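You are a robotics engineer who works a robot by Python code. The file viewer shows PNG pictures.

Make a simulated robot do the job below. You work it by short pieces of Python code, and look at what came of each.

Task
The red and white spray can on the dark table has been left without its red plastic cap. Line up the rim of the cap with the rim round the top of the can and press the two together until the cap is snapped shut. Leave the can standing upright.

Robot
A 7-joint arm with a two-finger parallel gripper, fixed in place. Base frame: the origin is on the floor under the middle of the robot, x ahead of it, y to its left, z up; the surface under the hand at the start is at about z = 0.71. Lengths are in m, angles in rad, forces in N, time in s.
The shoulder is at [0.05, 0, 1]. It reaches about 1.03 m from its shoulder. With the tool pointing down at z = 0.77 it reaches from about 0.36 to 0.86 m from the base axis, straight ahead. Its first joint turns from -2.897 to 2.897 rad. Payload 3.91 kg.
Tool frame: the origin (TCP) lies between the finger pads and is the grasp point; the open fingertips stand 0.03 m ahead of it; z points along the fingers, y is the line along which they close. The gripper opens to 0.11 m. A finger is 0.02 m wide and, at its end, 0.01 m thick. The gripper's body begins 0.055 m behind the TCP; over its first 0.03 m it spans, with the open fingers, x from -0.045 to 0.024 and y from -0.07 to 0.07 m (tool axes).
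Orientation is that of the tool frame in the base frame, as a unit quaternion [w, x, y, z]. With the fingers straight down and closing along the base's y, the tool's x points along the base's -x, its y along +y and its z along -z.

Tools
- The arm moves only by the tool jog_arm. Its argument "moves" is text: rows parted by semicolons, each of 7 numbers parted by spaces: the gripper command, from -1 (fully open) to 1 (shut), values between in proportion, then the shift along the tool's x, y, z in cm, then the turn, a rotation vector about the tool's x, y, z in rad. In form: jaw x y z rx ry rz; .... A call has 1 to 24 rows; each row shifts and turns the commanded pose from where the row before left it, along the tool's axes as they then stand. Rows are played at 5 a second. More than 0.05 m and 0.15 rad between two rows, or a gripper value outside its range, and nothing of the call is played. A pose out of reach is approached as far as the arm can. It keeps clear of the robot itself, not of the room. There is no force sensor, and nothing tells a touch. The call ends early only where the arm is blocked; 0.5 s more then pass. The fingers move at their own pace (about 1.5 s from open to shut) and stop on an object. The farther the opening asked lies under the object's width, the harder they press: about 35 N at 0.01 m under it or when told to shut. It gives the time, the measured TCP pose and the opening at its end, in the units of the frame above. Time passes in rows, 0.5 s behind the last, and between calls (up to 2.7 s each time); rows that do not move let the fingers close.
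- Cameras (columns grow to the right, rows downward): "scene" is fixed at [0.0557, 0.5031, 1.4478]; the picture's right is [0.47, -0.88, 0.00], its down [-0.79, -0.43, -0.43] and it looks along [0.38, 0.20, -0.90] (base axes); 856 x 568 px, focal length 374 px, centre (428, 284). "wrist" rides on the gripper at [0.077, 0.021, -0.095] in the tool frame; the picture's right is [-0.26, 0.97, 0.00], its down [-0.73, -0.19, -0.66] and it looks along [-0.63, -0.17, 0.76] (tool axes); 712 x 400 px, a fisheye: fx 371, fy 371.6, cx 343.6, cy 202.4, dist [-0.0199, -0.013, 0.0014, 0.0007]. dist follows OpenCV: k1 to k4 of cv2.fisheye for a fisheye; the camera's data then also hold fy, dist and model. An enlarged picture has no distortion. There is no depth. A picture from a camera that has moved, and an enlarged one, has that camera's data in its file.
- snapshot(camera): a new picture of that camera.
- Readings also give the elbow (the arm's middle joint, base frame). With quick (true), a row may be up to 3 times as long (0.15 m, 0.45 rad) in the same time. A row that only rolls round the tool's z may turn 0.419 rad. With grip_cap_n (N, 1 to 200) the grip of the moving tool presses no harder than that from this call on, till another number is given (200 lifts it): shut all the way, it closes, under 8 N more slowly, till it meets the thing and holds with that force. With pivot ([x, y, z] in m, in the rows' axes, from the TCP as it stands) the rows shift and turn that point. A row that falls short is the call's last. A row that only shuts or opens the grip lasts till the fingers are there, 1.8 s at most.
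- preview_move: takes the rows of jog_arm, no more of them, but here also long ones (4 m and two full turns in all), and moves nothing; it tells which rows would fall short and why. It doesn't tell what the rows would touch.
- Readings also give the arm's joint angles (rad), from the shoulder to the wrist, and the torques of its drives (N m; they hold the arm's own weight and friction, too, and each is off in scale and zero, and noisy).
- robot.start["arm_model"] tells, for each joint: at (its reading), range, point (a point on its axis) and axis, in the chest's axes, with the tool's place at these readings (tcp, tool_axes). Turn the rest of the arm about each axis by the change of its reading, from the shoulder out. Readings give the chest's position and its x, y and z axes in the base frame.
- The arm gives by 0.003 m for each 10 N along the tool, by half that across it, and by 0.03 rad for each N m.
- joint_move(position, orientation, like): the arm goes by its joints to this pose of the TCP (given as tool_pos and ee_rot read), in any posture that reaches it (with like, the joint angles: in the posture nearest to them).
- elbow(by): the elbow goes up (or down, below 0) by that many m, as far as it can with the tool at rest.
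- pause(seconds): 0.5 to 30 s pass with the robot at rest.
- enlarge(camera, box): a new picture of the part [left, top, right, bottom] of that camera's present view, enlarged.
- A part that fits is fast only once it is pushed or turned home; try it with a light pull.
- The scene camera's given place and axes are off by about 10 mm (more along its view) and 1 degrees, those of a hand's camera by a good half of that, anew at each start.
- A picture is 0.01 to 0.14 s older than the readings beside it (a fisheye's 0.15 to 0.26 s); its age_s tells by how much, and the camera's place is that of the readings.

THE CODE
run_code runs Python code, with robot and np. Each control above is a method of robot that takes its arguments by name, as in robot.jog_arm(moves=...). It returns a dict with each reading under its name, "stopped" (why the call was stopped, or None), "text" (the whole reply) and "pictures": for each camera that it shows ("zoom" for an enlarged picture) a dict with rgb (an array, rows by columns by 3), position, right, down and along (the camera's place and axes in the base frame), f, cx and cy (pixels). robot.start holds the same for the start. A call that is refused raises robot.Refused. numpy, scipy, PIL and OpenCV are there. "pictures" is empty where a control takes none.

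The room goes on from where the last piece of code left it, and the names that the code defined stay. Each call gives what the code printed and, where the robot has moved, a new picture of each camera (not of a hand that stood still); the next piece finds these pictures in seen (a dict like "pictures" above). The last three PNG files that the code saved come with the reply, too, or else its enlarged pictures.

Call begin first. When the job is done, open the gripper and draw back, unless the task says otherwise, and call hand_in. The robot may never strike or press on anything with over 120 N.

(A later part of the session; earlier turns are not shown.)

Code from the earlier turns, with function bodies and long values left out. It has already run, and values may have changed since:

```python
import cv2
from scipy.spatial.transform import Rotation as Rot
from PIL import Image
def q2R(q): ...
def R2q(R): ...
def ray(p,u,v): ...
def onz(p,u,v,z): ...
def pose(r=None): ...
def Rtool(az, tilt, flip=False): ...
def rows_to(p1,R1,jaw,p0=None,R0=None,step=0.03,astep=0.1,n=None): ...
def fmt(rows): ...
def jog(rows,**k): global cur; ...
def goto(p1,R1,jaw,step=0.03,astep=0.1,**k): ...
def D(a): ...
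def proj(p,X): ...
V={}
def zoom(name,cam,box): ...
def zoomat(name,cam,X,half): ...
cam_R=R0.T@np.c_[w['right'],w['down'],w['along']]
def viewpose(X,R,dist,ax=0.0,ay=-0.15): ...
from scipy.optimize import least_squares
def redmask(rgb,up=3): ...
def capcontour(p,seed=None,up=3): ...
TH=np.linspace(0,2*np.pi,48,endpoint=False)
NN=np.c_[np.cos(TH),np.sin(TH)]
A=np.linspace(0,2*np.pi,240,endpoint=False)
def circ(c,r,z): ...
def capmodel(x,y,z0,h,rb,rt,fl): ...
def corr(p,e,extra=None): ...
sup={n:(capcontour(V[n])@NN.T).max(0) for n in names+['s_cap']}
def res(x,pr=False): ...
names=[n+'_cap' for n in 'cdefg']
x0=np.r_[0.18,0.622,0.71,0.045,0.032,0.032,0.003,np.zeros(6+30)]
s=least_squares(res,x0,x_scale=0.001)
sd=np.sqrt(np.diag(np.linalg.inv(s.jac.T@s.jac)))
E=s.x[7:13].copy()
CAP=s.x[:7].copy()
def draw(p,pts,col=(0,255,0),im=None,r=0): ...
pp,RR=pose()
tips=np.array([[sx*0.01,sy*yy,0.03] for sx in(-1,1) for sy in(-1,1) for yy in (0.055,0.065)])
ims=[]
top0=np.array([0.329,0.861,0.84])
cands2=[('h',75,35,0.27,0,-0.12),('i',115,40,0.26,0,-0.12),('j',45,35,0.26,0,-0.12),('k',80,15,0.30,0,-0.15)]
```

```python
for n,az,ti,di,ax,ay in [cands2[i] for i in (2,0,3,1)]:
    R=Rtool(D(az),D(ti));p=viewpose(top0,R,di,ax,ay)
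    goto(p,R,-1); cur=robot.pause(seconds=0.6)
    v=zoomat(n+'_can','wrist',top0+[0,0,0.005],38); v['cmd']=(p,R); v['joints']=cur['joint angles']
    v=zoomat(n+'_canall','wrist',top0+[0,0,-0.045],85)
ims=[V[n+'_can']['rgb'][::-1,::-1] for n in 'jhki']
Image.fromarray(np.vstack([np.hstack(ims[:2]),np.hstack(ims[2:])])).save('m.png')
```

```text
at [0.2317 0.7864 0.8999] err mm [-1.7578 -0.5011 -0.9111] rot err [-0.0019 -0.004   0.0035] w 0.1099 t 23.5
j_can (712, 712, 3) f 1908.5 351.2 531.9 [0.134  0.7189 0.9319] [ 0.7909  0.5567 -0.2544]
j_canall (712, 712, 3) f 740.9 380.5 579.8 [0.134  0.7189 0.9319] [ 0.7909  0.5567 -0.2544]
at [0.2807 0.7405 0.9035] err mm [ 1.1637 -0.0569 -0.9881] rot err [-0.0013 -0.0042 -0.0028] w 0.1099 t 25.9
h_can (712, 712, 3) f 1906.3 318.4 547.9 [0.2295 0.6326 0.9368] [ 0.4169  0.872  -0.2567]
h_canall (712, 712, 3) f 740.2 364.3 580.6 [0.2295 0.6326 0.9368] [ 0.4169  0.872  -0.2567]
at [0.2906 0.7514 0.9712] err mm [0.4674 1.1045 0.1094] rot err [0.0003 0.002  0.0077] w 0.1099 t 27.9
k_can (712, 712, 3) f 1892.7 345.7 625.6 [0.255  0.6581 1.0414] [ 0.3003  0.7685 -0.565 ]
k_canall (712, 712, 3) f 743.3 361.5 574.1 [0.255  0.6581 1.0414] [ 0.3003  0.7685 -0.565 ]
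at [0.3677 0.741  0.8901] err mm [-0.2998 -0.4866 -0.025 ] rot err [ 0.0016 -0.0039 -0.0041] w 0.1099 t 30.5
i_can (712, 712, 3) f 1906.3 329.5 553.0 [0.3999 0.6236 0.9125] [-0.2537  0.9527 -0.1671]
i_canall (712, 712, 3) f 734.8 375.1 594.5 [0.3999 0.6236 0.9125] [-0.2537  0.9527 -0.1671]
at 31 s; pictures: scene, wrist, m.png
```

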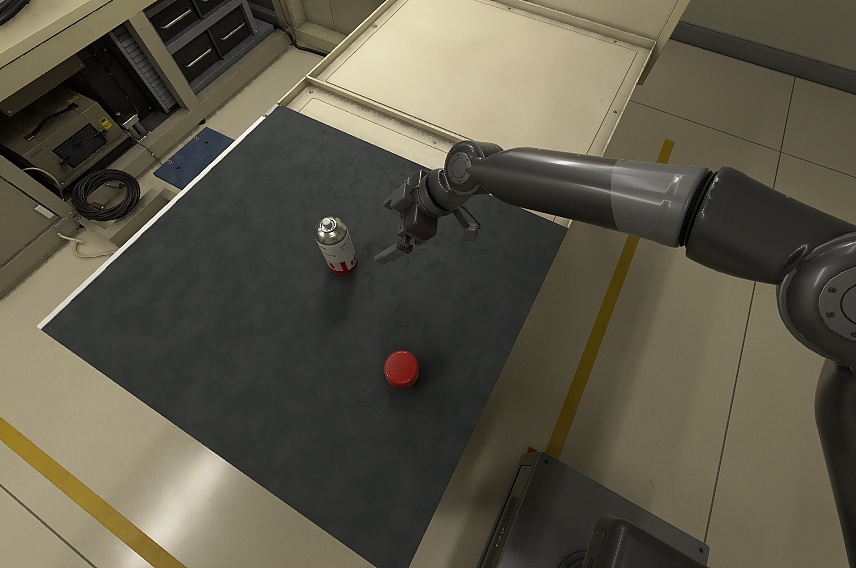

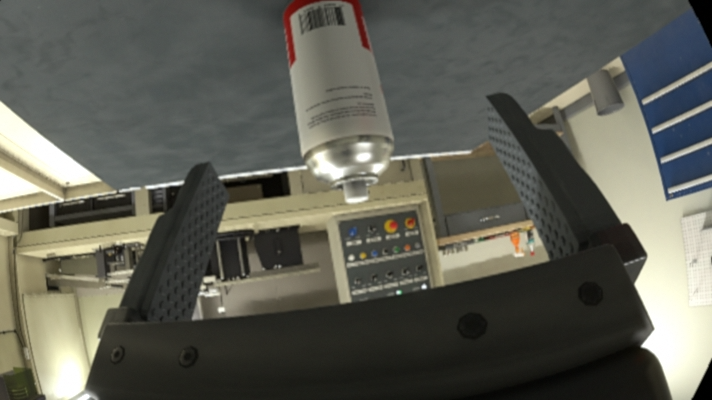

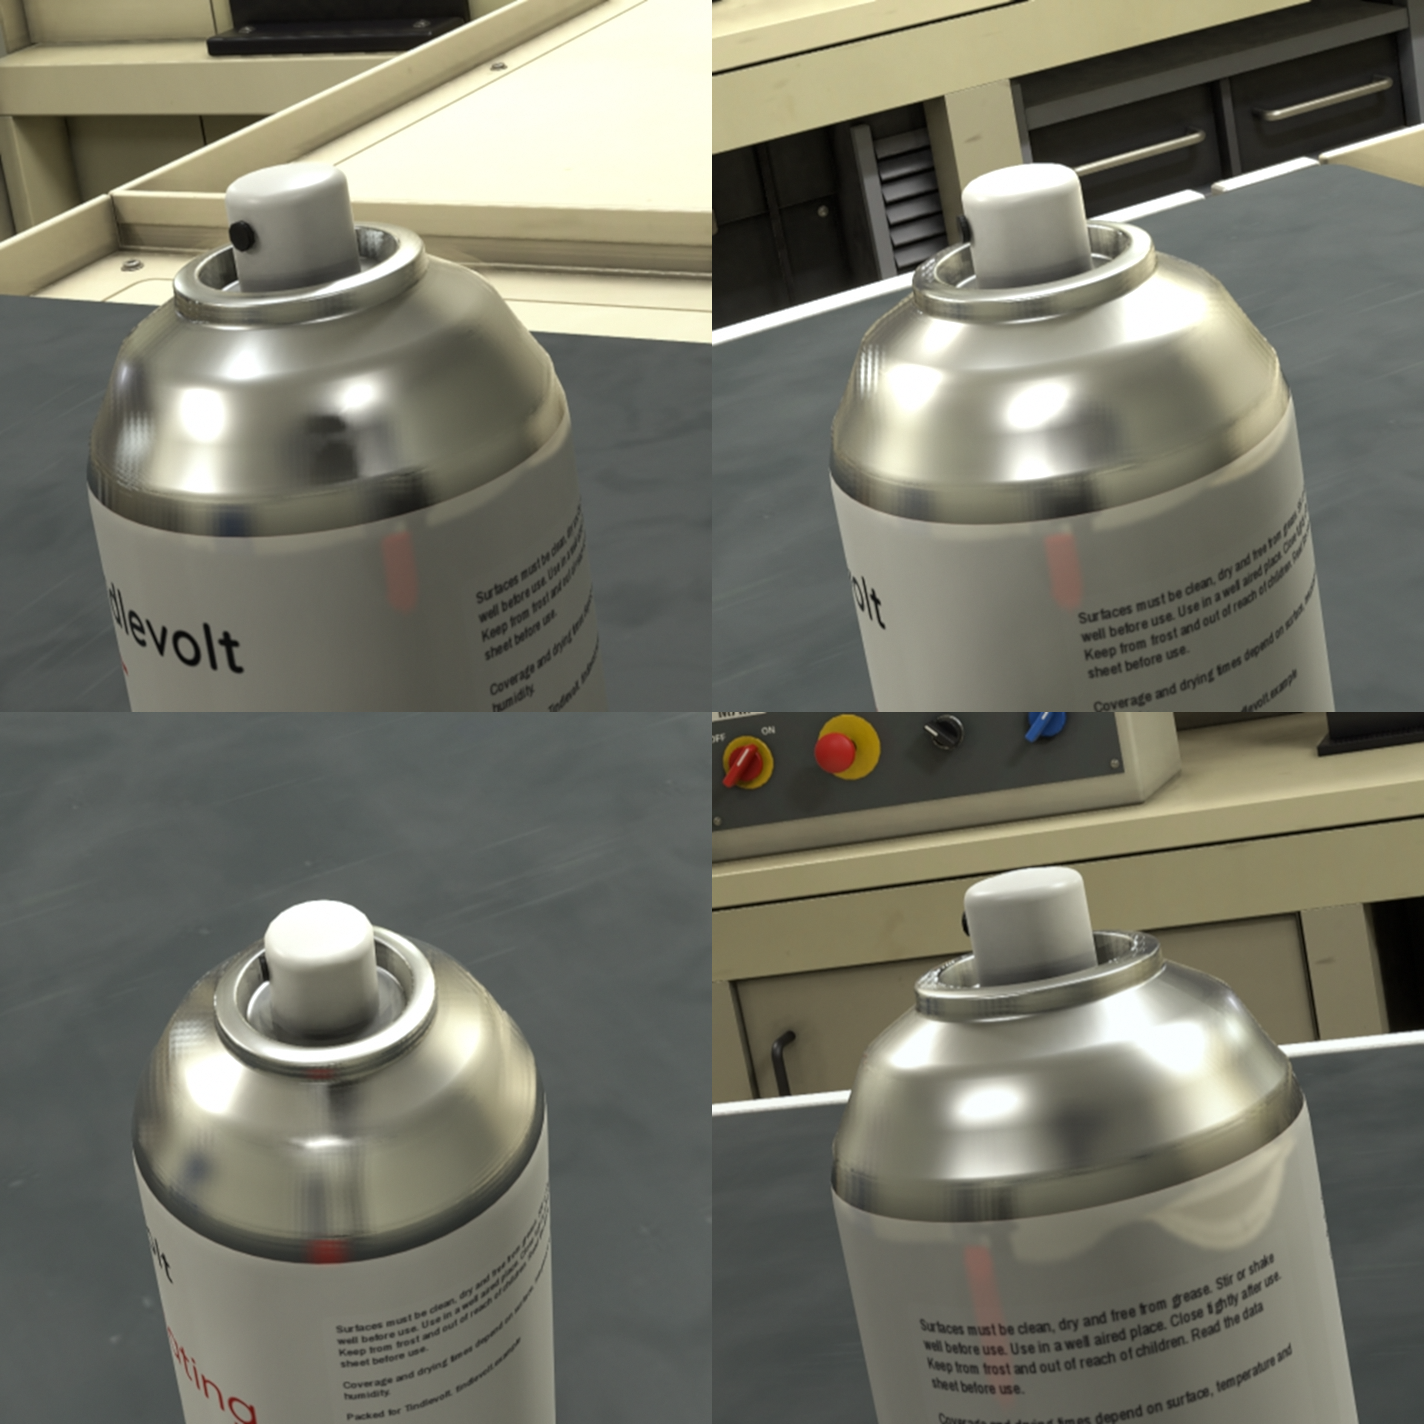

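```python
def unf(pts,ox=0,oy=0): return 711-(np.array(pts,float)-[ox,oy])
off={'j':(0,0),'h':(712,0),'k':(0,712),'i':(712,712)}
noz={'j':(286,179),'h':(1020,181),'k':(320,932),'i':(1023,882)}
lab={'j':[(130,516),(200,534),(250,536),(330,531),(400,517),(480,491),(540,457)],
'h':[(870,505),(950,523),(1020,523),(1100,511),(1200,477),(1260,438)],
'k':[(180,1222),(250,1255),(320,1263),(400,1251),(480,1209),(530,1155)],
'i':[(880,1211),(960,1221),(1050,1215),(1150,1195),(1240,1158)]}
sil={'j':[(88,490),(129,705),(572,432),(612,700)],'h':[(831,485),(877,705),(1295,402),(1334,700)],'k':[(135,1165),(193,1418),(548,1120),(554,1418)],'i':[(833,1195),(878,1418),(1305,1108),(1356,1418)]}
def silres(p,c,r,uv):
    d=ray(p,*uv)[:2];d/=np.linalg.norm(d);o=np.array(c)-p['position'][:2]
    return (abs(o[0]*d[1]-o[1]*d[0])-r)
def circres(p,c,r,z,uv):
    P=proj(p,circ(c,r,z));out=[]
    for q in uv:
        i=np.argmin(((P-q)**2).sum(1));t=P[(i+1)%len(P)]-P[i-1];t/=np.linalg.norm(t)
        out.append(t[0]*(q-P[i])[1]-t[1]*(q-P[i])[0])
    return np.array(out)
def res2(x,pr=False):
    M=capmodel(*x[:7]);e=x[7:13];cx,cy,r,zl,zn=x[13:18];out=[];k=18
    for n in names:
        ex=x[k:k+6];k+=6
        rr=(proj(corr(V[n],e,ex),M)@NN.T).max(0)-sup[n]
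        out+=[rr/1.0,ex[:3]/0.0005,ex[3:]/0.002]
        if pr:print(n,rr.std(),ex*1000)
    for n in 'jhki':
        ex=x[k:k+6];k+=6;p=corr(V[n+'_can'],e,ex)
        r1=proj(p,[cx,cy,zn])[0]-unf(noz[n],*off[n])
        r2=circres(p,(cx,cy),r,zl,unf(lab[n],*off[n]))
        r3=np.array([silres(p,(cx,cy),r,q) for q in unf(sil[n],*off[n])])*7000
        out+=[r1/2,r2/2,r3/2,ex[:3]/0.0005,ex[3:]/0.002]
        if pr:print(n,r1.round(1),r2.round(1),r3.round(1),ex*1000)
    out+=[e[:3]/0.005,e[3:]/0.01]
    return np.concatenate(out)
x0=np.r_[CAP,E,0.329,0.861,0.0325,0.83,0.87,np.zeros(54)]
s2=least_squares(res2,x0,x_scale=0.001,loss='soft_l1');res2(s2.x,True)
sd=np.sqrt(np.diag(np.linalg.inv(s2.jac.T@s2.jac)))
print(s2.x[:18]*1000);print(sd[:18]*1000)
ims=[]
cx,cy,r,zl,zn=s2.x[13:18]
for i,n in enumerate('jhki'):
    p=corr(V[n+'_can'],s2.x[7:13],s2.x[48+6*i:54+6*i])
    im=draw(p,circ((cx,cy),r,zl));im=draw(p,circ((cx,cy),r,zl+0.005),(255,0,0),im);im=draw(p,[[cx,cy,zn]],(255,0,0),im,2)
    ims.append(im[::-1,::-1])
Image.fromarray(np.vstack([np.hstack(ims[:2]),np.hstack(ims[2:])])).save('m.png')
```

```text
c_cap 0.2885800365115494 [-0.0952 -0.6376  0.2246 -1.4223  0.081  -0.3164]
d_cap 0.41101946967915926 [ 0.1319  0.4579 -0.0177  1.3785 -0.4597 -0.6239]
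e_cap 0.2319337125056558 [ 0.1461  0.0191 -0.4751  0.7224  0.3838 -0.0169]
f_cap 0.2445698378174686 [ 0.1881  0.1202 -0.0862  1.2739 -0.8513  0.0209]
g_cap 0.3209168045151547 [-0.4912 -0.0812  0.2768 -0.1002  0.2135  0.7917]
j [-1.3 -0.9] [-2.8 -1.1 -1.2  0.2  0.6  2.7  4.4] [ 1.3  3.5 -2.4  2.9] [ 0.3821 -0.0719 -0.1722 -1.1358 -0.4386 -1.0245]
h [ 0.4 -0.1] [-1.2  0.4  1.3  1.2 -0.4 -2.5] [1.2 0.4 1.9 1.3] [-0.3434  0.4485  0.0462  0.7734  0.8648  2.3154]
k [2.4 2.1] [ 0.9  1.   0.2 -0.5 -3.7 -2.4] [-0.3 -7.8  0.8 -1.4] [-0.1038 -0.1564  0.2171 -0.0493  0.5885  0.1632]
i [-0.2 -0.1] [-2.7 -0.1  1.   2.1 -1. ] [-0.3 -0.2 -2.3  0.5] [ 0.0822 -0.1164 -0.0835 -0.608  -0.2603 -0.1731]
[180.2403 621.4249 711.8146  45.1762  32.3324  31.7614   4.7661  -1.1715
   2.1792   6.9095   8.3706   2.0546   3.2629 326.9714 864.2713  31.9567
 835.9458 869.6243]
[0.6201 0.5365 2.2602 1.0887 0.6758 0.6507 1.1679 1.0622 1.4806 3.6319
 5.9648 4.3589 3.0009 0.7588 0.8785 0.4753 1.1479 1.0828]
at 31 s; pictures: m.png
```

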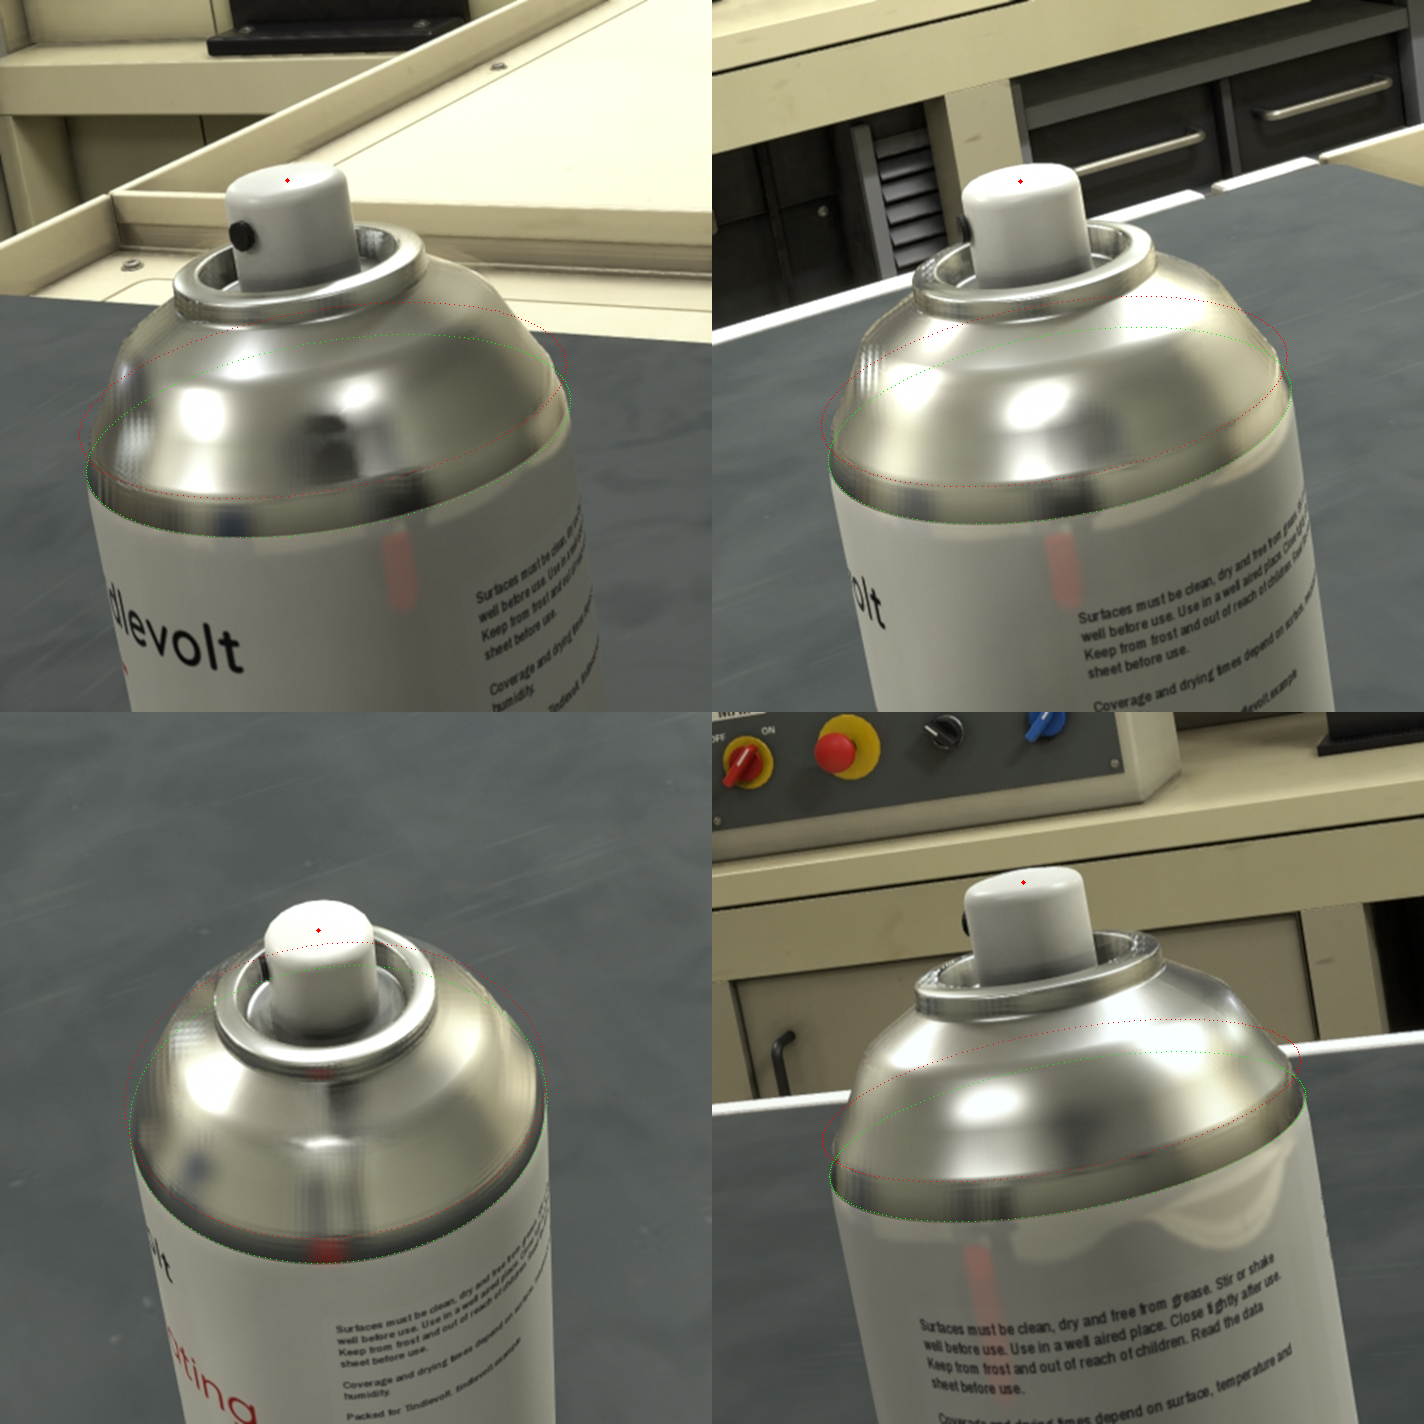

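```python
E=s2.x[7:13].copy();CAP=s2.x[:7].copy();CAN=s2.x[13:18].copy()
TI=D(38);AZ0=D(85)
Rg=Rtool(AZ0,TI);h0=np.array([np.cos(AZ0),np.sin(AZ0),0])
pg=np.array([CAP[0],CAP[1],0.7475])-0.007*h0
print(robot.preview_move(moves=fmt(rows_to(pg+[0,0,0.12],Rg,-1,n=4)+rows_to(pg,Rg,-1,pg+[0,0,0.12],Rg,n=3)))['text'])
goto(pg+[0,0,0.13],Rg,-1)
goto(pg+[0,0,0.05],Rg,-1,step=0.02);cur=robot.pause(seconds=0.6)
print(cur['text'])
p=zoomat('l_cap','wrist',[CAP[0],CAP[1],0.735],130)
im=draw(corr(p,E),capmodel(*CAP));Image.fromarray(im[::-1,::-1]).save('m.png')
```

```text
every row is in reach
at [0.1815 0.6118 0.8791] err mm [ 1.8697 -2.6515  1.6   ] rot err [0.0035 0.0083 0.0019] w 0.1099 t 33.3
at [0.1778 0.616  0.7967] err mm [-1.8303  1.5485 -0.8   ] rot err [-0.0033 -0.004   0.0036] w 0.1099 t 34.9
t: 35.5
tool_pos: [0.1778, 0.6159, 0.7968]
ee_rot: [0.24, -0.641, 0.696, 0.218]
width: 0.1099
joint angles: [-1.107, 0.7, 0.279, 2.014, 0.211, -0.209, -0.449]
joint torques: [-0.2, -24.21, 2.47, -6.7, 0.14, -0.64, 0.02]
elbow: [0.1769, 0.2759, 1.2945]
chest position: [-0.0003, 0.0005, 1.0005]
chest axes: [[1.0, 0.0, 0.0], [0.0, 1.0, -0.0001], [0.0, 0.0001, 1.0]]
l_cap (712, 712, 3) f 413.7 416.1 478.7 [0.1467 0.4996 0.8239] [ 0.2492  0.9464 -0.2053]
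at 36 s; pictures: scene, wrist, m.png
```

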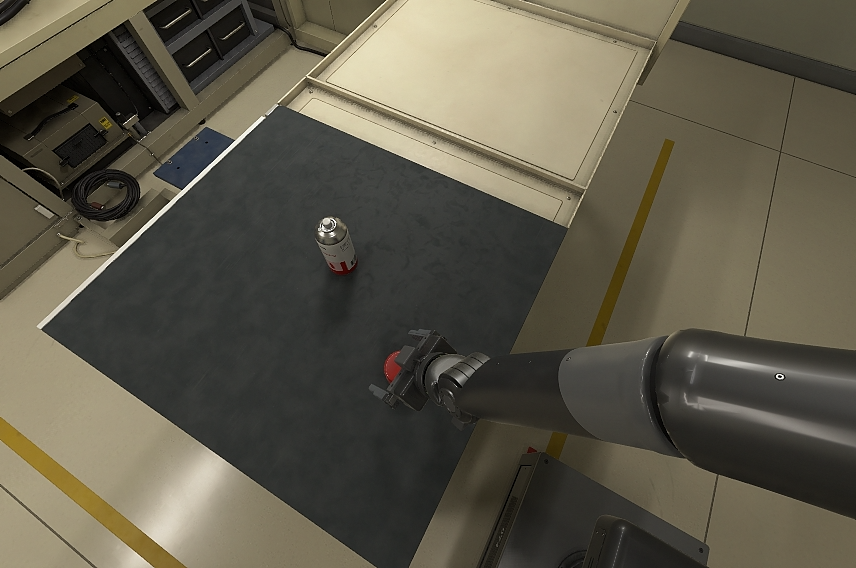

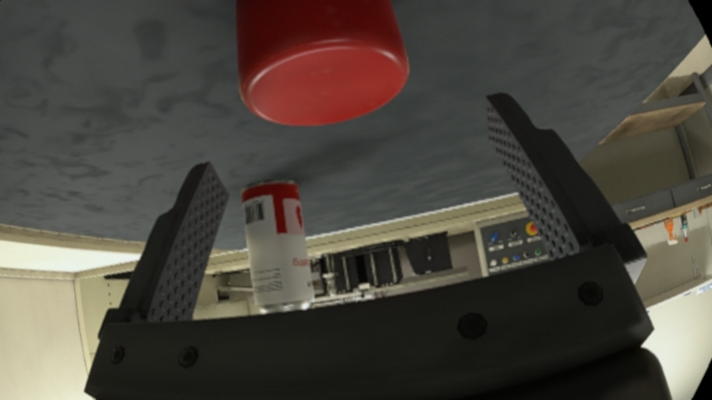

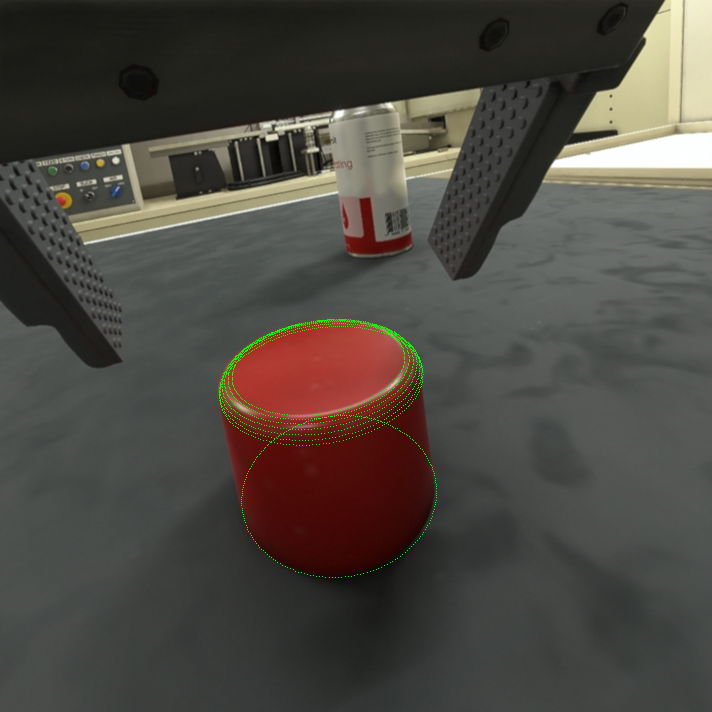

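```python
# track the commanded pose myself; readings only refine its offset
def campose_tool(p):
    Rc=np.c_[p['right'],p['down'],p['along']];R=Rc@cam_R.T
    return np.array(p['position'])-R@np.array([0.0768,0.0206,-0.0951]),R
pa,Ra=pose();pb,Rb=campose_tool(V['l_cap'])
print(pa,pb,Rot.from_matrix(Ra@Rg.T).as_rotvec(),Rot.from_matrix(Rb@Rg.T).as_rotvec())
CMD=[(pa+pb)/2,Ra.copy()];resid=[]
def mv(p1,R1,jaw,step=0.02,astep=0.08,settle=0.5,**k):
    global cur
    p1=np.array(p1,float)
    jog(rows_to(p1,R1,jaw,CMD[0],CMD[1],step=step,astep=astep)+[[jaw,0,0,0,0,0,0]],**k)
    st=cur['stopped']
    CMD[0]=p1.copy();CMD[1]=R1.copy()
    if settle:cur=robot.pause(seconds=settle)
    p,R=pose();e=np.r_[(p-p1),Rot.from_matrix(R@R1.T).as_rotvec()]*1000;resid.append(e)
    print('at',p,'err',e.round(1),'w',cur['width'],'tq',cur['joint torques'],st or '')
mv(pg+[0,0,0.025],Rg,-1,step=0.01)
mv(pg+[0,0,0.010],Rg,-1,step=0.01)
p=zoomat('m_cap','wrist',[CAP[0],CAP[1],0.735],160)
im=draw(corr(p,E),capmodel(*CAP));Image.fromarray(im[::-1,::-1]).save('m.png')
```

```text
[0.1778 0.6159 0.7968] [0.1773 0.6165 0.7963] [-0.0033 -0.004   0.0036] [-0.0005 -0.003   0.0033]
at [0.1794 0.6132 0.7731] err [-0.2 -1.3  0.6 -3.3 -4.   3.6] w 0.1099 tq [-0.61, -25.11, 2.39, -6.2, 0.11, -0.61, 0.01] 
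at [0.1808 0.6133 0.757 ] err [ 1.2 -1.2 -0.5 -0.7 -4.1  3.6] w 0.1099 tq [-0.76, -25.46, 2.68, -5.73, 0.1, -0.64, 0.02] 
m_cap (712, 712, 3) f 299.5 361.8 417.9 [0.15   0.4968 0.7842] [ 0.2494  0.9459 -0.2074]
at 38 s; pictures: scene, wrist, m.png
```

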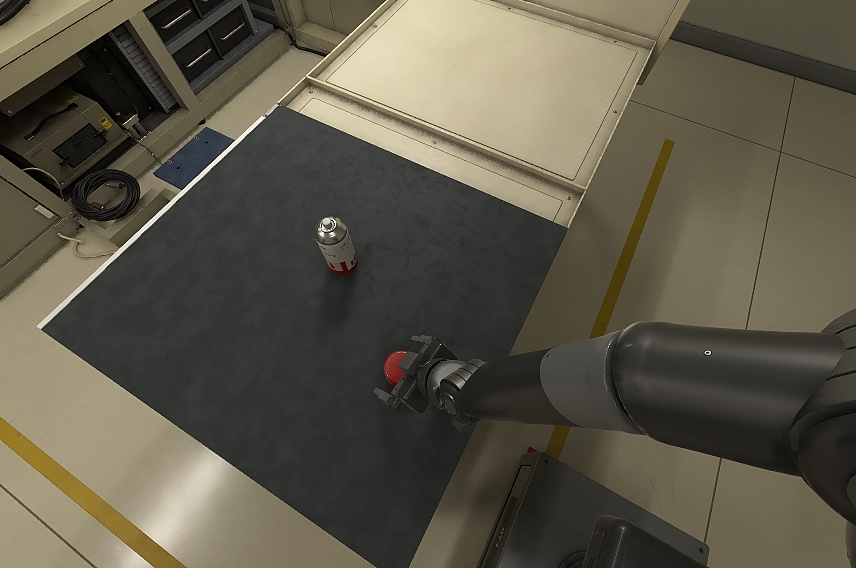

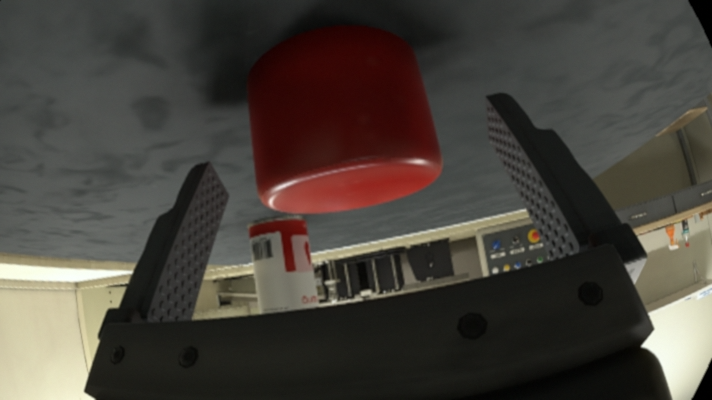

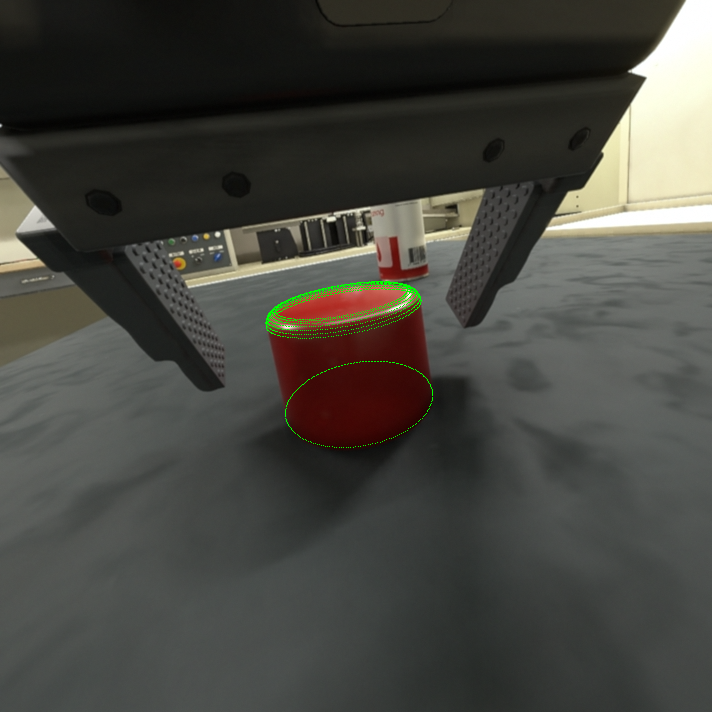

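```python
mv(pg+[0,0.001,0.0005],Rg,-1,step=0.005)
def wz(name,box=[206,10,506,310]): return zoom(name,'wrist',box)
wz('pre')
jog([[-0.45,0,0,0,0,0,0]]*3,grip_cap_n=30);print(cur['width'])
jog([[1,0,0,0,0,0,0]]*5,grip_cap_n=30);cur=robot.pause(seconds=1.0);print(cur['text'])
wz('post')
Image.fromarray(np.hstack([V['pre']['rgb'][::-1,::-1],V['post']['rgb'][::-1,::-1]])).save('m.png')
```

```text
at [0.1797 0.6148 0.7496] err [ 0.1 -0.7  1.6 -0.7 -4.1  3.6] w 0.1099 tq [-0.56, -25.35, 2.85, -6.02, 0.14, -0.65, 0.01] 
pre (712, 712, 3) f 737.1 322.0 467.6 [0.149  0.498  0.7761] [ 0.2495  0.946  -0.2068]
0.0796
t: 44.1
tool_pos: [0.1795, 0.6147, 0.7496]
ee_rot: [0.24, -0.64, 0.695, 0.223]
width: 0.065
joint angles: [-1.079, 0.808, 0.302, 1.998, 0.168, -0.298, -0.447]
joint torques: [-0.55, -24.93, 2.93, -5.68, 0.08, -0.67, 0.04]
elbow: [0.1956, 0.2953, 1.2614]
chest position: [-0.0003, 0.0005, 1.0005]
chest axes: [[1.0, 0.0, 0.0], [0.0, 1.0, -0.0001], [0.0, 0.0001, 1.0]]
post (712, 712, 3) f 737.1 322.0 467.6 [0.15   0.4986 0.7752] [ 0.2483  0.9473 -0.2024]
at 44 s; pictures: scene, wrist, m.png
```

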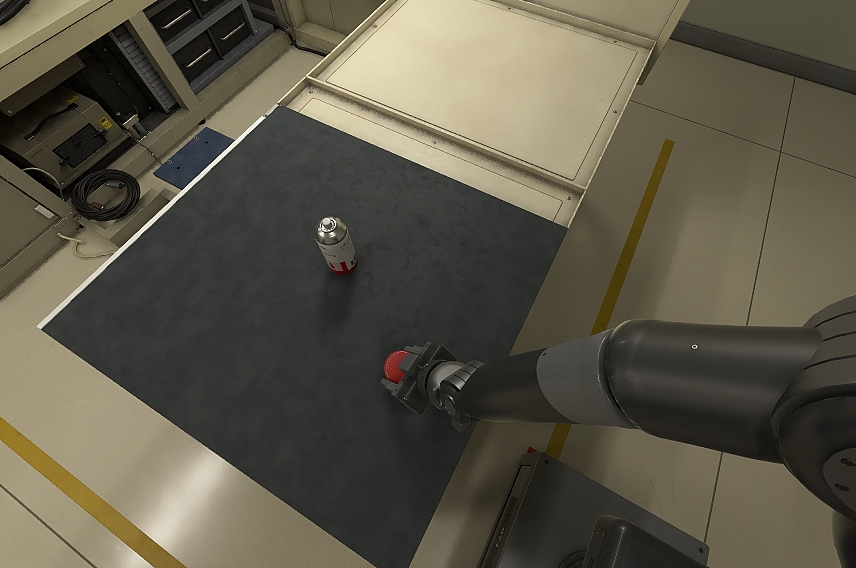

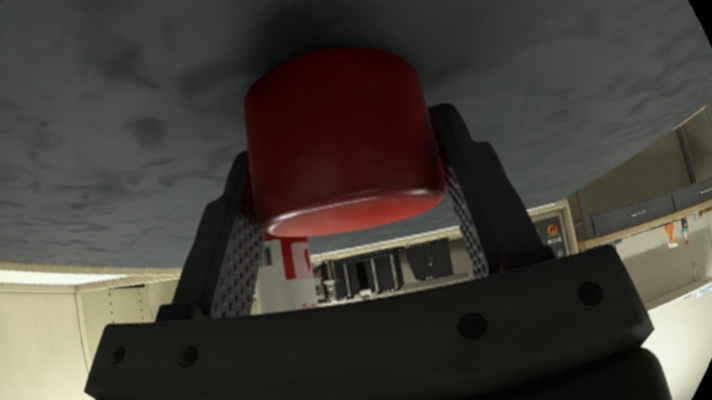

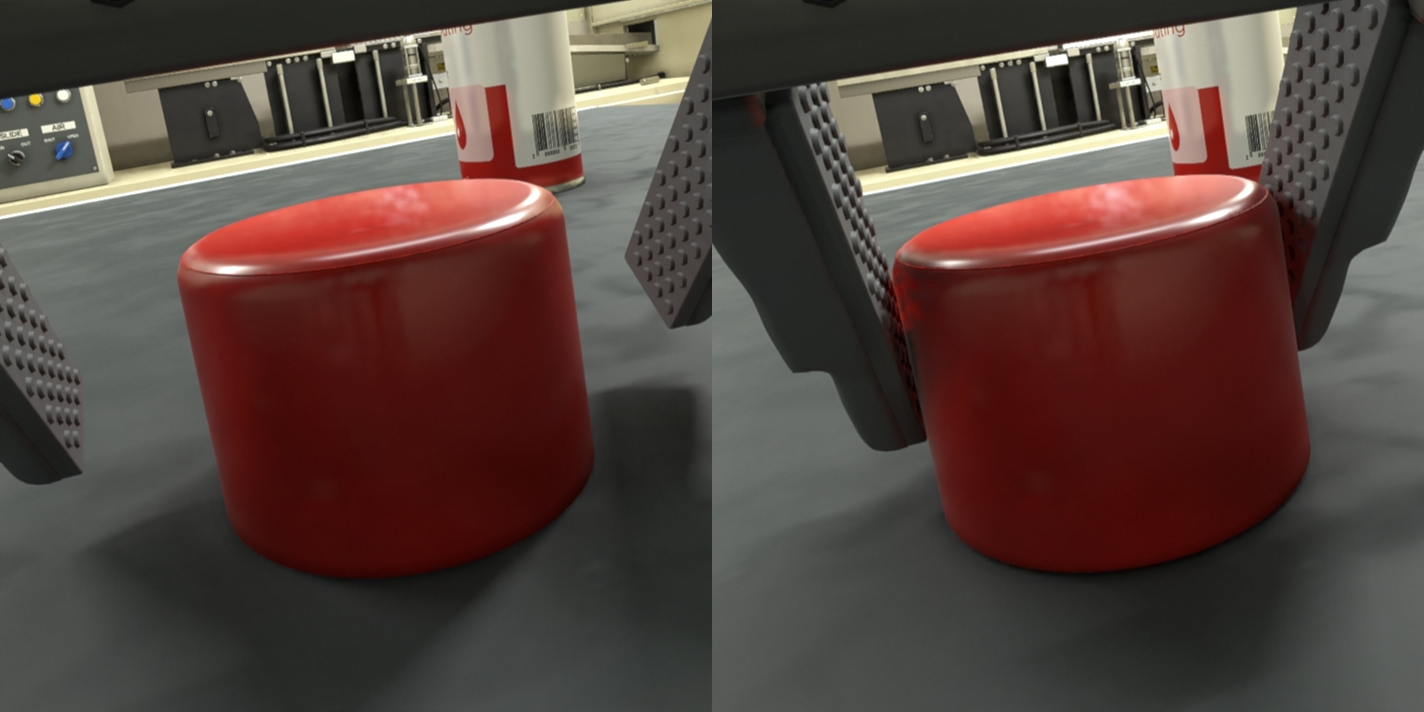

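```python
mv(pg+[0,0.001,0.03],Rg,1,step=0.01,settle=0)
mv(pg+[0,0.001,0.17],Rg,1,step=0.03)
wz('lift')
AZ1=D(100);Rp=Rtool(AZ1,TI);h1=np.array([np.cos(AZ1),np.sin(AZ1),0])
# tool pose with the cap's rim at height z over the can
def over(z,dx=0,dy=0): return np.array([CAN[0]+dx,CAN[1]+dy,z+(0.7485-CAP[2])])-0.007*h1
print(over(0.836),robot.preview_move(moves=fmt(rows_to(over(0.90),Rp,1,CMD[0],CMD[1],n=10)+rows_to(over(0.81),Rp,1,over(0.90),Rp,n=4)))['text'])
Image.fromarray(np.hstack([V['post']['rgb'][::-1,::-1],V['lift']['rgb'][::-1,::-1]])).save('m.png')
```

```text
at [0.1816 0.6144 0.7777] err [ 2.  -1.1  0.2  4.6  2.4  5.9] w 0.065 tq [-0.42, -24.01, 2.83, -6.89, 0.05, -0.62, 0.04] 
at [0.1817 0.613  0.9176] err [ 2.1 -2.5  0.1  4.6  2.4  5.9] w 0.0642 tq [-0.5, -20.51, 1.21, -8.91, 0.17, -0.67, 0.01] 
lift (712, 712, 3) f 737.1 322.0 467.6 [0.1522 0.4985 0.9446] [ 0.2479  0.9478 -0.2004]
[0.3282 0.8574 0.8727] every row is in reach
at 47 s; pictures: scene, wrist, m.png
```

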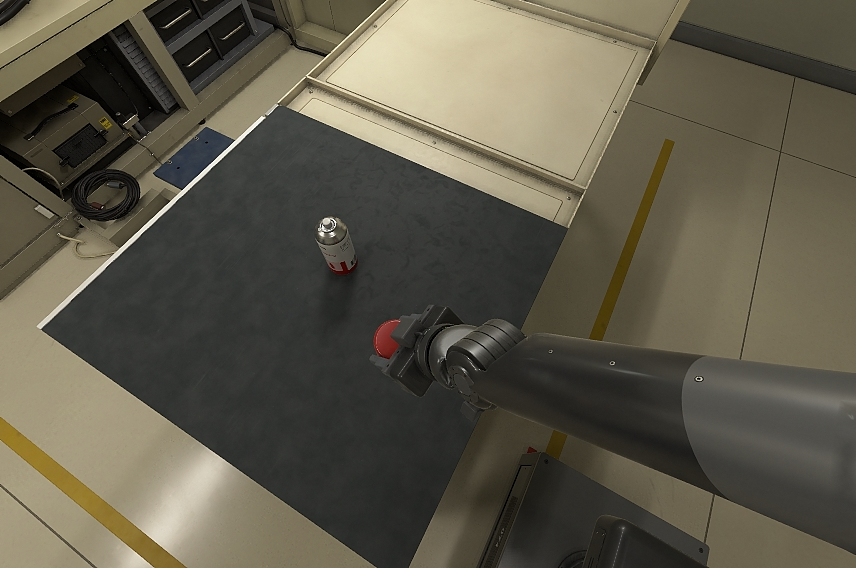

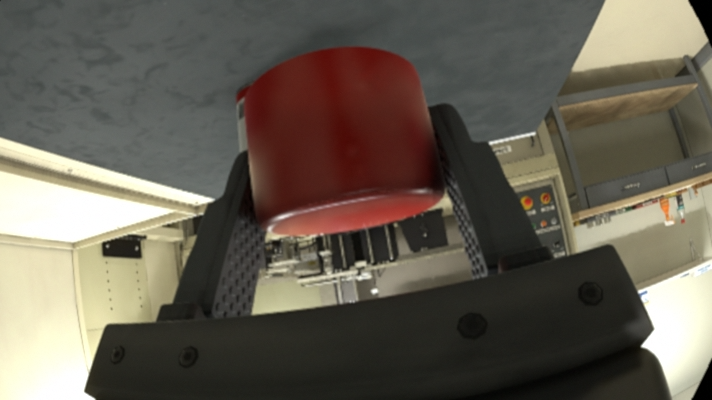

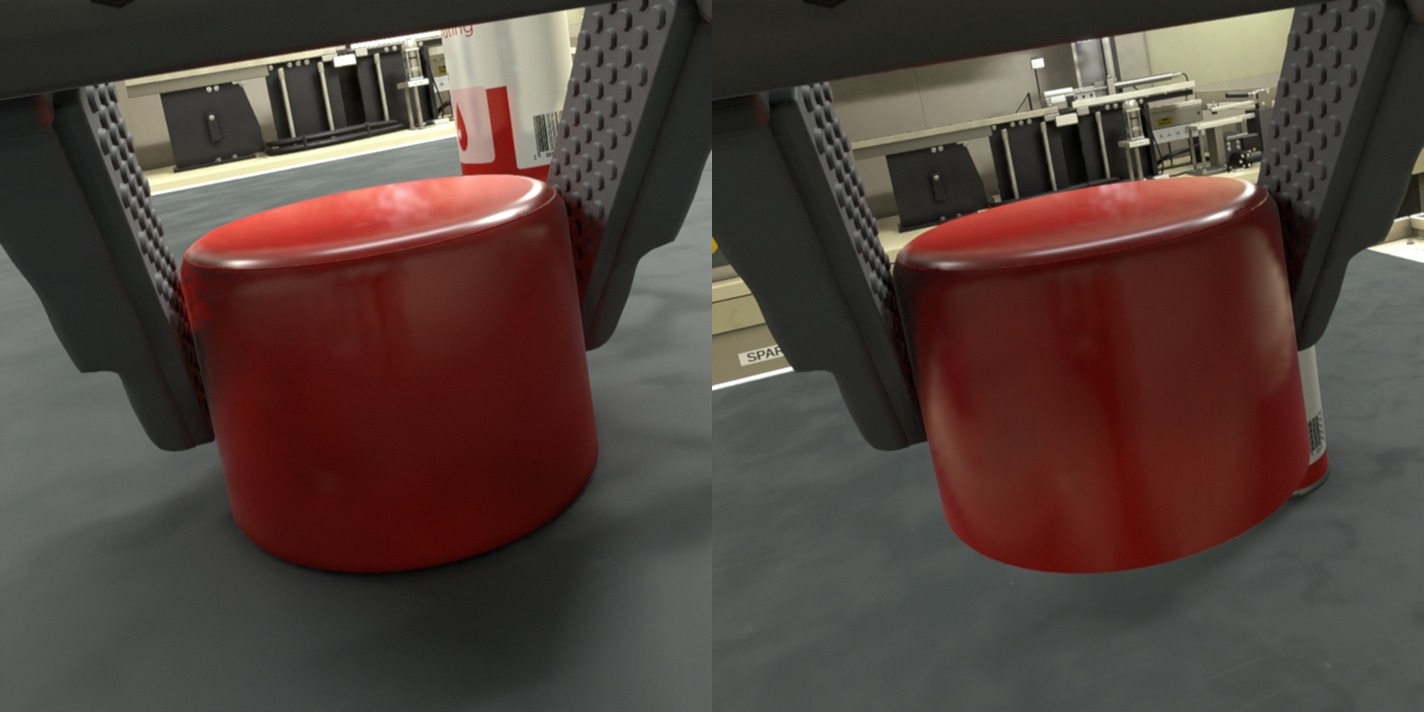

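```python
mv(over(0.91)-0.05*h1,Rp,1,step=0.025,settle=0)
mv(over(0.89),Rp,1,step=0.015,settle=0.8)
print(cur['text'])
p=zoom('o1','wrist',[186,0,526,260])
q=zoom('so1','scene',[280,170,400,290])
Image.fromarray(p['rgb'][::-1,::-1]).save('m.png');Image.fromarray(q['rgb']).save('m2.png')
```

```text
at [0.3365 0.8077 0.9467] err [-0.4 -0.4  0.   0.6 -1.2 -1.2] w 0.0643 tq [0.07, -33.14, 3.74, -10.82, 0.44, -0.55, 0.04] 
at [0.3287 0.8549 0.9273] err [ 0.5 -2.5  0.6 -0.6 -2.7 -1.7] w 0.0643 tq [-0.43, -34.93, 3.03, -10.89, 0.5, -0.59, 0.02] 
t: 52.0
tool_pos: [0.3287, 0.8549, 0.9273]
ee_rot: [-0.21, 0.724, -0.608, -0.248]
width: 0.0643
joint angles: [-1.058, 1.127, 0.367, 0.721, 0.051, 0.757, -0.648]
joint torques: [-0.43, -34.93, 3.03, -10.89, 0.5, -0.59, 0.02]
elbow: [0.2345, 0.3531, 1.1466]
chest position: [-0.0003, 0.0005, 1.0005]
chest axes: [[1.0, 0.0, -0.0001], [0.0, 1.0, -0.0001], [0.0001, 0.0001, 1.0]]
o1 (712, 712, 3) f 627.5 324.5 516.7 [0.3289 0.7351 0.9542] [ 0.0004  0.9793 -0.2027]
so1 (568, 856, 3) f 1772.2 844.5 539.6 [0.0557 0.5031 1.4478] [ 0.3803  0.2044 -0.902 ]
at 52 s; pictures: scene, wrist, m.png, m2.png
```

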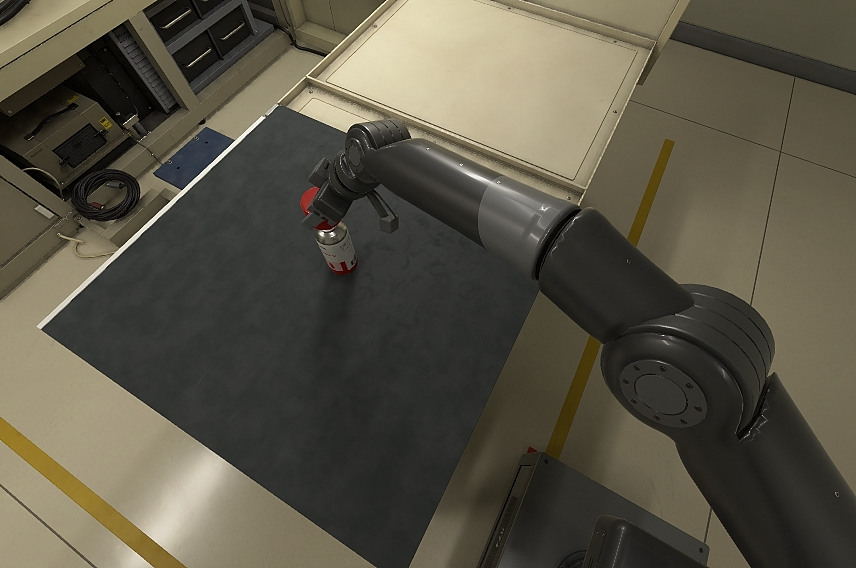

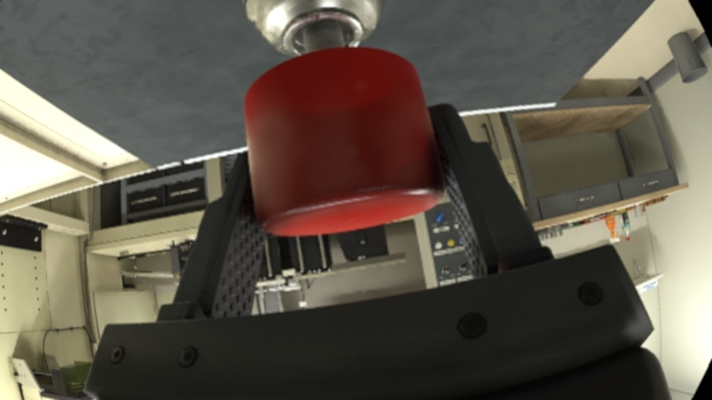

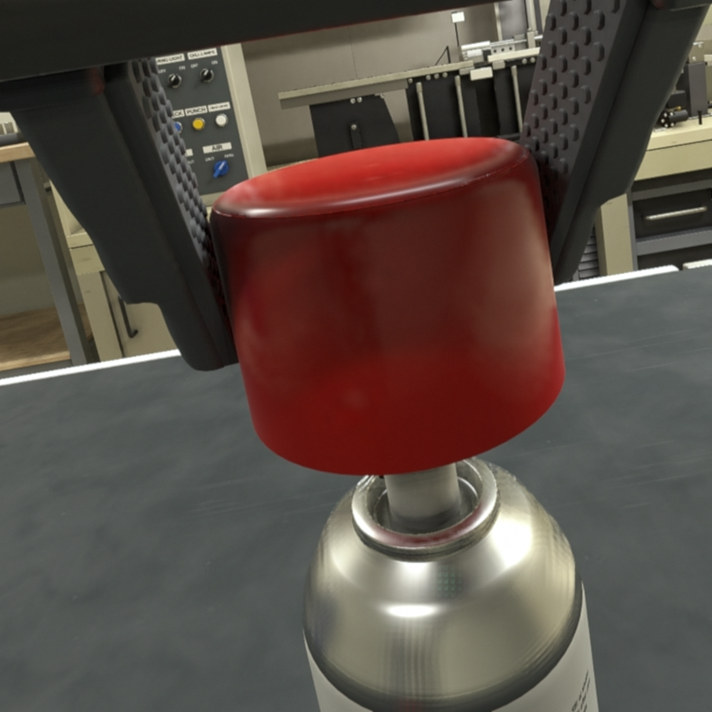

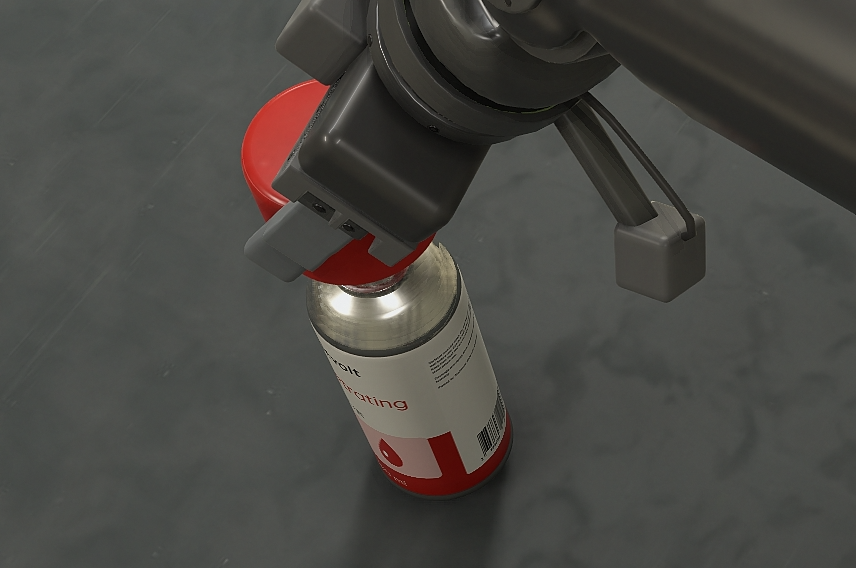

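```python
from scipy.ndimage import map_coordinates,gaussian_filter
def edges(p,uv,nrm,feat,rad=7,sign=0):
    t=np.arange(-rad,rad+0.01,0.25);out=[];ok=[]
    H,W=feat.shape
    for q,n in zip(uv,nrm):
        tg=np.array([-n[1],n[0]])
        prof=0
        for k in (-2,-1,0,1,2):
            P=q+t[:,None]*n+k*tg
            prof=prof+map_coordinates(feat,[P[:,1],P[:,0]],order=1,mode='nearest')
        g=np.gradient(prof);g=np.abs(g) if sign==0 else g*sign
        i=np.argmax(g);lo=max(0,i-4);w=np.clip(g[lo:i+5]-0.5*g[i],0,None)
        tt=(t[lo:i+5]*w).sum()/max(w.sum(),1e-9)
        out.append(q+tt*n);ok.append(2<i<len(t)-3 and 8<q[0]<W-8 and 8<q[1]<H-8)
    return np.array(out),np.array(ok)
def redfeat(p):
    im=gaussian_filter(p['rgb'].astype(float),(0.8,0.8,0));return im[...,0]-(im[...,1]+im[...,2])/2
def grayfeat(p): return gaussian_filter(p['rgb'].astype(float).mean(2),0.8)
def capM(x,geo=None):
    g=CAP[3:7] if geo is None else geo
    M=capmodel(0,0,0,*g);return M@Rot.from_rotvec([x[3],x[4],0]).as_matrix().T+x[:3]
def hullpts(P,n=120):
    h=cv2.convexHull(P.astype(np.float32))[:,0,:].astype(float);h=np.vstack([h,h[:1]])
    s=np.r_[0,np.cumsum(np.linalg.norm(np.diff(h,axis=0),axis=1))];ss=np.linspace(0,s[-1],n,endpoint=False)
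    f=lambda a:np.c_[np.interp(a%s[-1],s,h[:,0]),np.interp(a%s[-1],s,h[:,1])]
    q=f(ss);t=f(ss+3)-f(ss-3);t/=np.linalg.norm(t,axis=1)[:,None];nn=np.c_[t[:,1],-t[:,0]]
    if ((q-q.mean(0))*nn).sum()<0:nn=-nn
    return q,nn
def hulldist(P,Q):
    h=cv2.convexHull(P.astype(np.float32),returnPoints=False)[:,0];H=P[h];t=np.roll(H,-1,0)-H;L=np.linalg.norm(t,axis=1);k=L>1e-6
    nn=np.c_[t[k,1],-t[k,0]]/L[k,None];H=H[k]
    if ((H-H.mean(0))*nn).sum()<0:nn=-nn
    return (Q@nn.T-(H*nn).sum(1)).max(1)
def fitcap(p,x0,rad=10,mask=None,free=5):
    ft=redfeat(p);x=np.array(x0,float)
    for it in range(3):
        q,nn=hullpts(proj(p,capM(x)));Q,ok=edges(p,q,nn,ft,rad if it==0 else 5,-1)
        inside=map_coordinates(ft,[(Q-3*nn)[:,1],(Q-3*nn)[:,0]],order=1)-map_coordinates(ft,[(Q+3*nn)[:,1],(Q+3*nn)[:,0]],order=1)
        ok&=inside>18
        if mask is not None:ok&=mask(Q)
        Q=Q[ok]
        s=least_squares(lambda y:hulldist(proj(p,capM(np.r_[y,x[free:]])),Q),x[:free],x_scale=0.001,loss='soft_l1',f_scale=0.5,diff_step=None)
        x[:free]=s.x
    return x,Q,s.fun.std()
def canfeat(p,c,zl,r,depth=(0.003,0.05),span=75):
    o=np.array(p['position'][:2])-c;a0=np.arctan2(o[1],o[0]);aa=a0+D(np.linspace(-span,span,41))
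    f=lambda a,z:proj(p,np.c_[c[0]+r*np.cos(a),c[1]+r*np.sin(a),z+0*a])
    q=f(aa,zl);t=f(aa+0.01,zl)-f(aa-0.01,zl);t/=np.linalg.norm(t,axis=1)[:,None];n=np.c_[t[:,1],-t[:,0]]
    if (n*(f(aa,zl-0.002)-q)).sum()<0:n=-n
    at=np.arccos(r/np.linalg.norm(o));zz=zl-np.linspace(*depth,15);S=[];SN=[]
    for sg in(-1,1):
        qq=f(np.full(15,a0+sg*at),zz);tt=qq[-1]-qq[0];tt/=np.linalg.norm(tt);nn=np.array([tt[1],-tt[0]])
        if nn@(qq[0]-proj(p,[c[0],c[1],zz[0]])[0])<0:nn=-nn
        S.append(qq);SN.append(np.tile(nn,(15,1)))
    return q,n,np.vstack(S),np.vstack(SN)
def fitcan(p,x0,rad=8,r=None,depth=(0.003,0.05)):
    r=r or CAN[2];ft=grayfeat(p);x=np.array(x0,float)
    for it in range(3):
        q,n,S,SN=canfeat(p,x[:2],x[2],r,depth)
        Q,ok=edges(p,q,n,ft,rad if it==0 else 4,1);Q=Q[ok]
        S,ok=edges(p,S,SN,ft,rad if it==0 else 4,-1);S=S[ok]
        k=p['f']/np.linalg.norm(p['position']-x)
        s=least_squares(lambda y:np.r_[circres(p,y[:2],r,y[2],Q),[silres(p,y[:2],r,u)*k for u in S]],x,x_scale=0.001,loss='soft_l1',f_scale=0.5)
        x=s.x
    return x,Q,S,s.fun.std()
def dots(im,Q,col):
    for u,v in Q: cv2.circle(im,(int(round(u)),int(round(v))),1,col,-1)
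    return im
def measure(name,zrim,box=[176,-0,496,240]):
    p=corr(zoom(name,'wrist',box),E)
    pt,Rt=campose_tool(V[name])
    c0=pt+0.007*h1-[0,0,0.7485-CAP[2]]
    xc,Q,sd=fitcap(p,np.r_[c0,0,0]);xn,Q2,S,sd2=fitcan(p,[CAN[0],CAN[1],CAN[3]])
    print('cap',xc*1000,len(Q),round(sd,2),'\ncan',xn*1000,len(Q2),len(S),round(sd2,2),'\ncap-can mm',(xc[:3]-xn)*1000)
    im=p['rgb'].copy();dots(im,Q,(0,255,0));dots(im,Q2,(255,255,0));dots(im,S,(0,255,255))
    return xc,xn,im[::-1,::-1]
xc,xn,im=measure('o2',0.89,[166,0,466,160])
xc,xn,im2=measure('o3',0.89,[160,0,520,240])
Image.fromarray(np.hstack([im,im2])).save('m.png')
```

```text
o2 (712, 712, 3) f 722.1 431.2 642.8 [0.3289 0.7351 0.9542] [ 0.0004  0.9793 -0.2027]
cap [327.77   863.154  889.897  -14.0581  -5.5777] 100 1.01 
can [327.1925 864.5368 837.7433] 41 22 0.7 
cap-can mm [ 0.5775 -1.3828 52.1537]
o3 (712, 712, 3) f 585.9 364.8 523.9 [0.3289 0.7351 0.9542] [ 0.0004  0.9793 -0.2027]
cap [327.7864 863.1745 889.8745 -14.2994  -5.5104] 108 0.6 
can [327.2139 864.5301 837.7472] 41 22 0.61 
cap-can mm [ 0.5724 -1.3556 52.1274]
at 52 s; pictures: m.png
```

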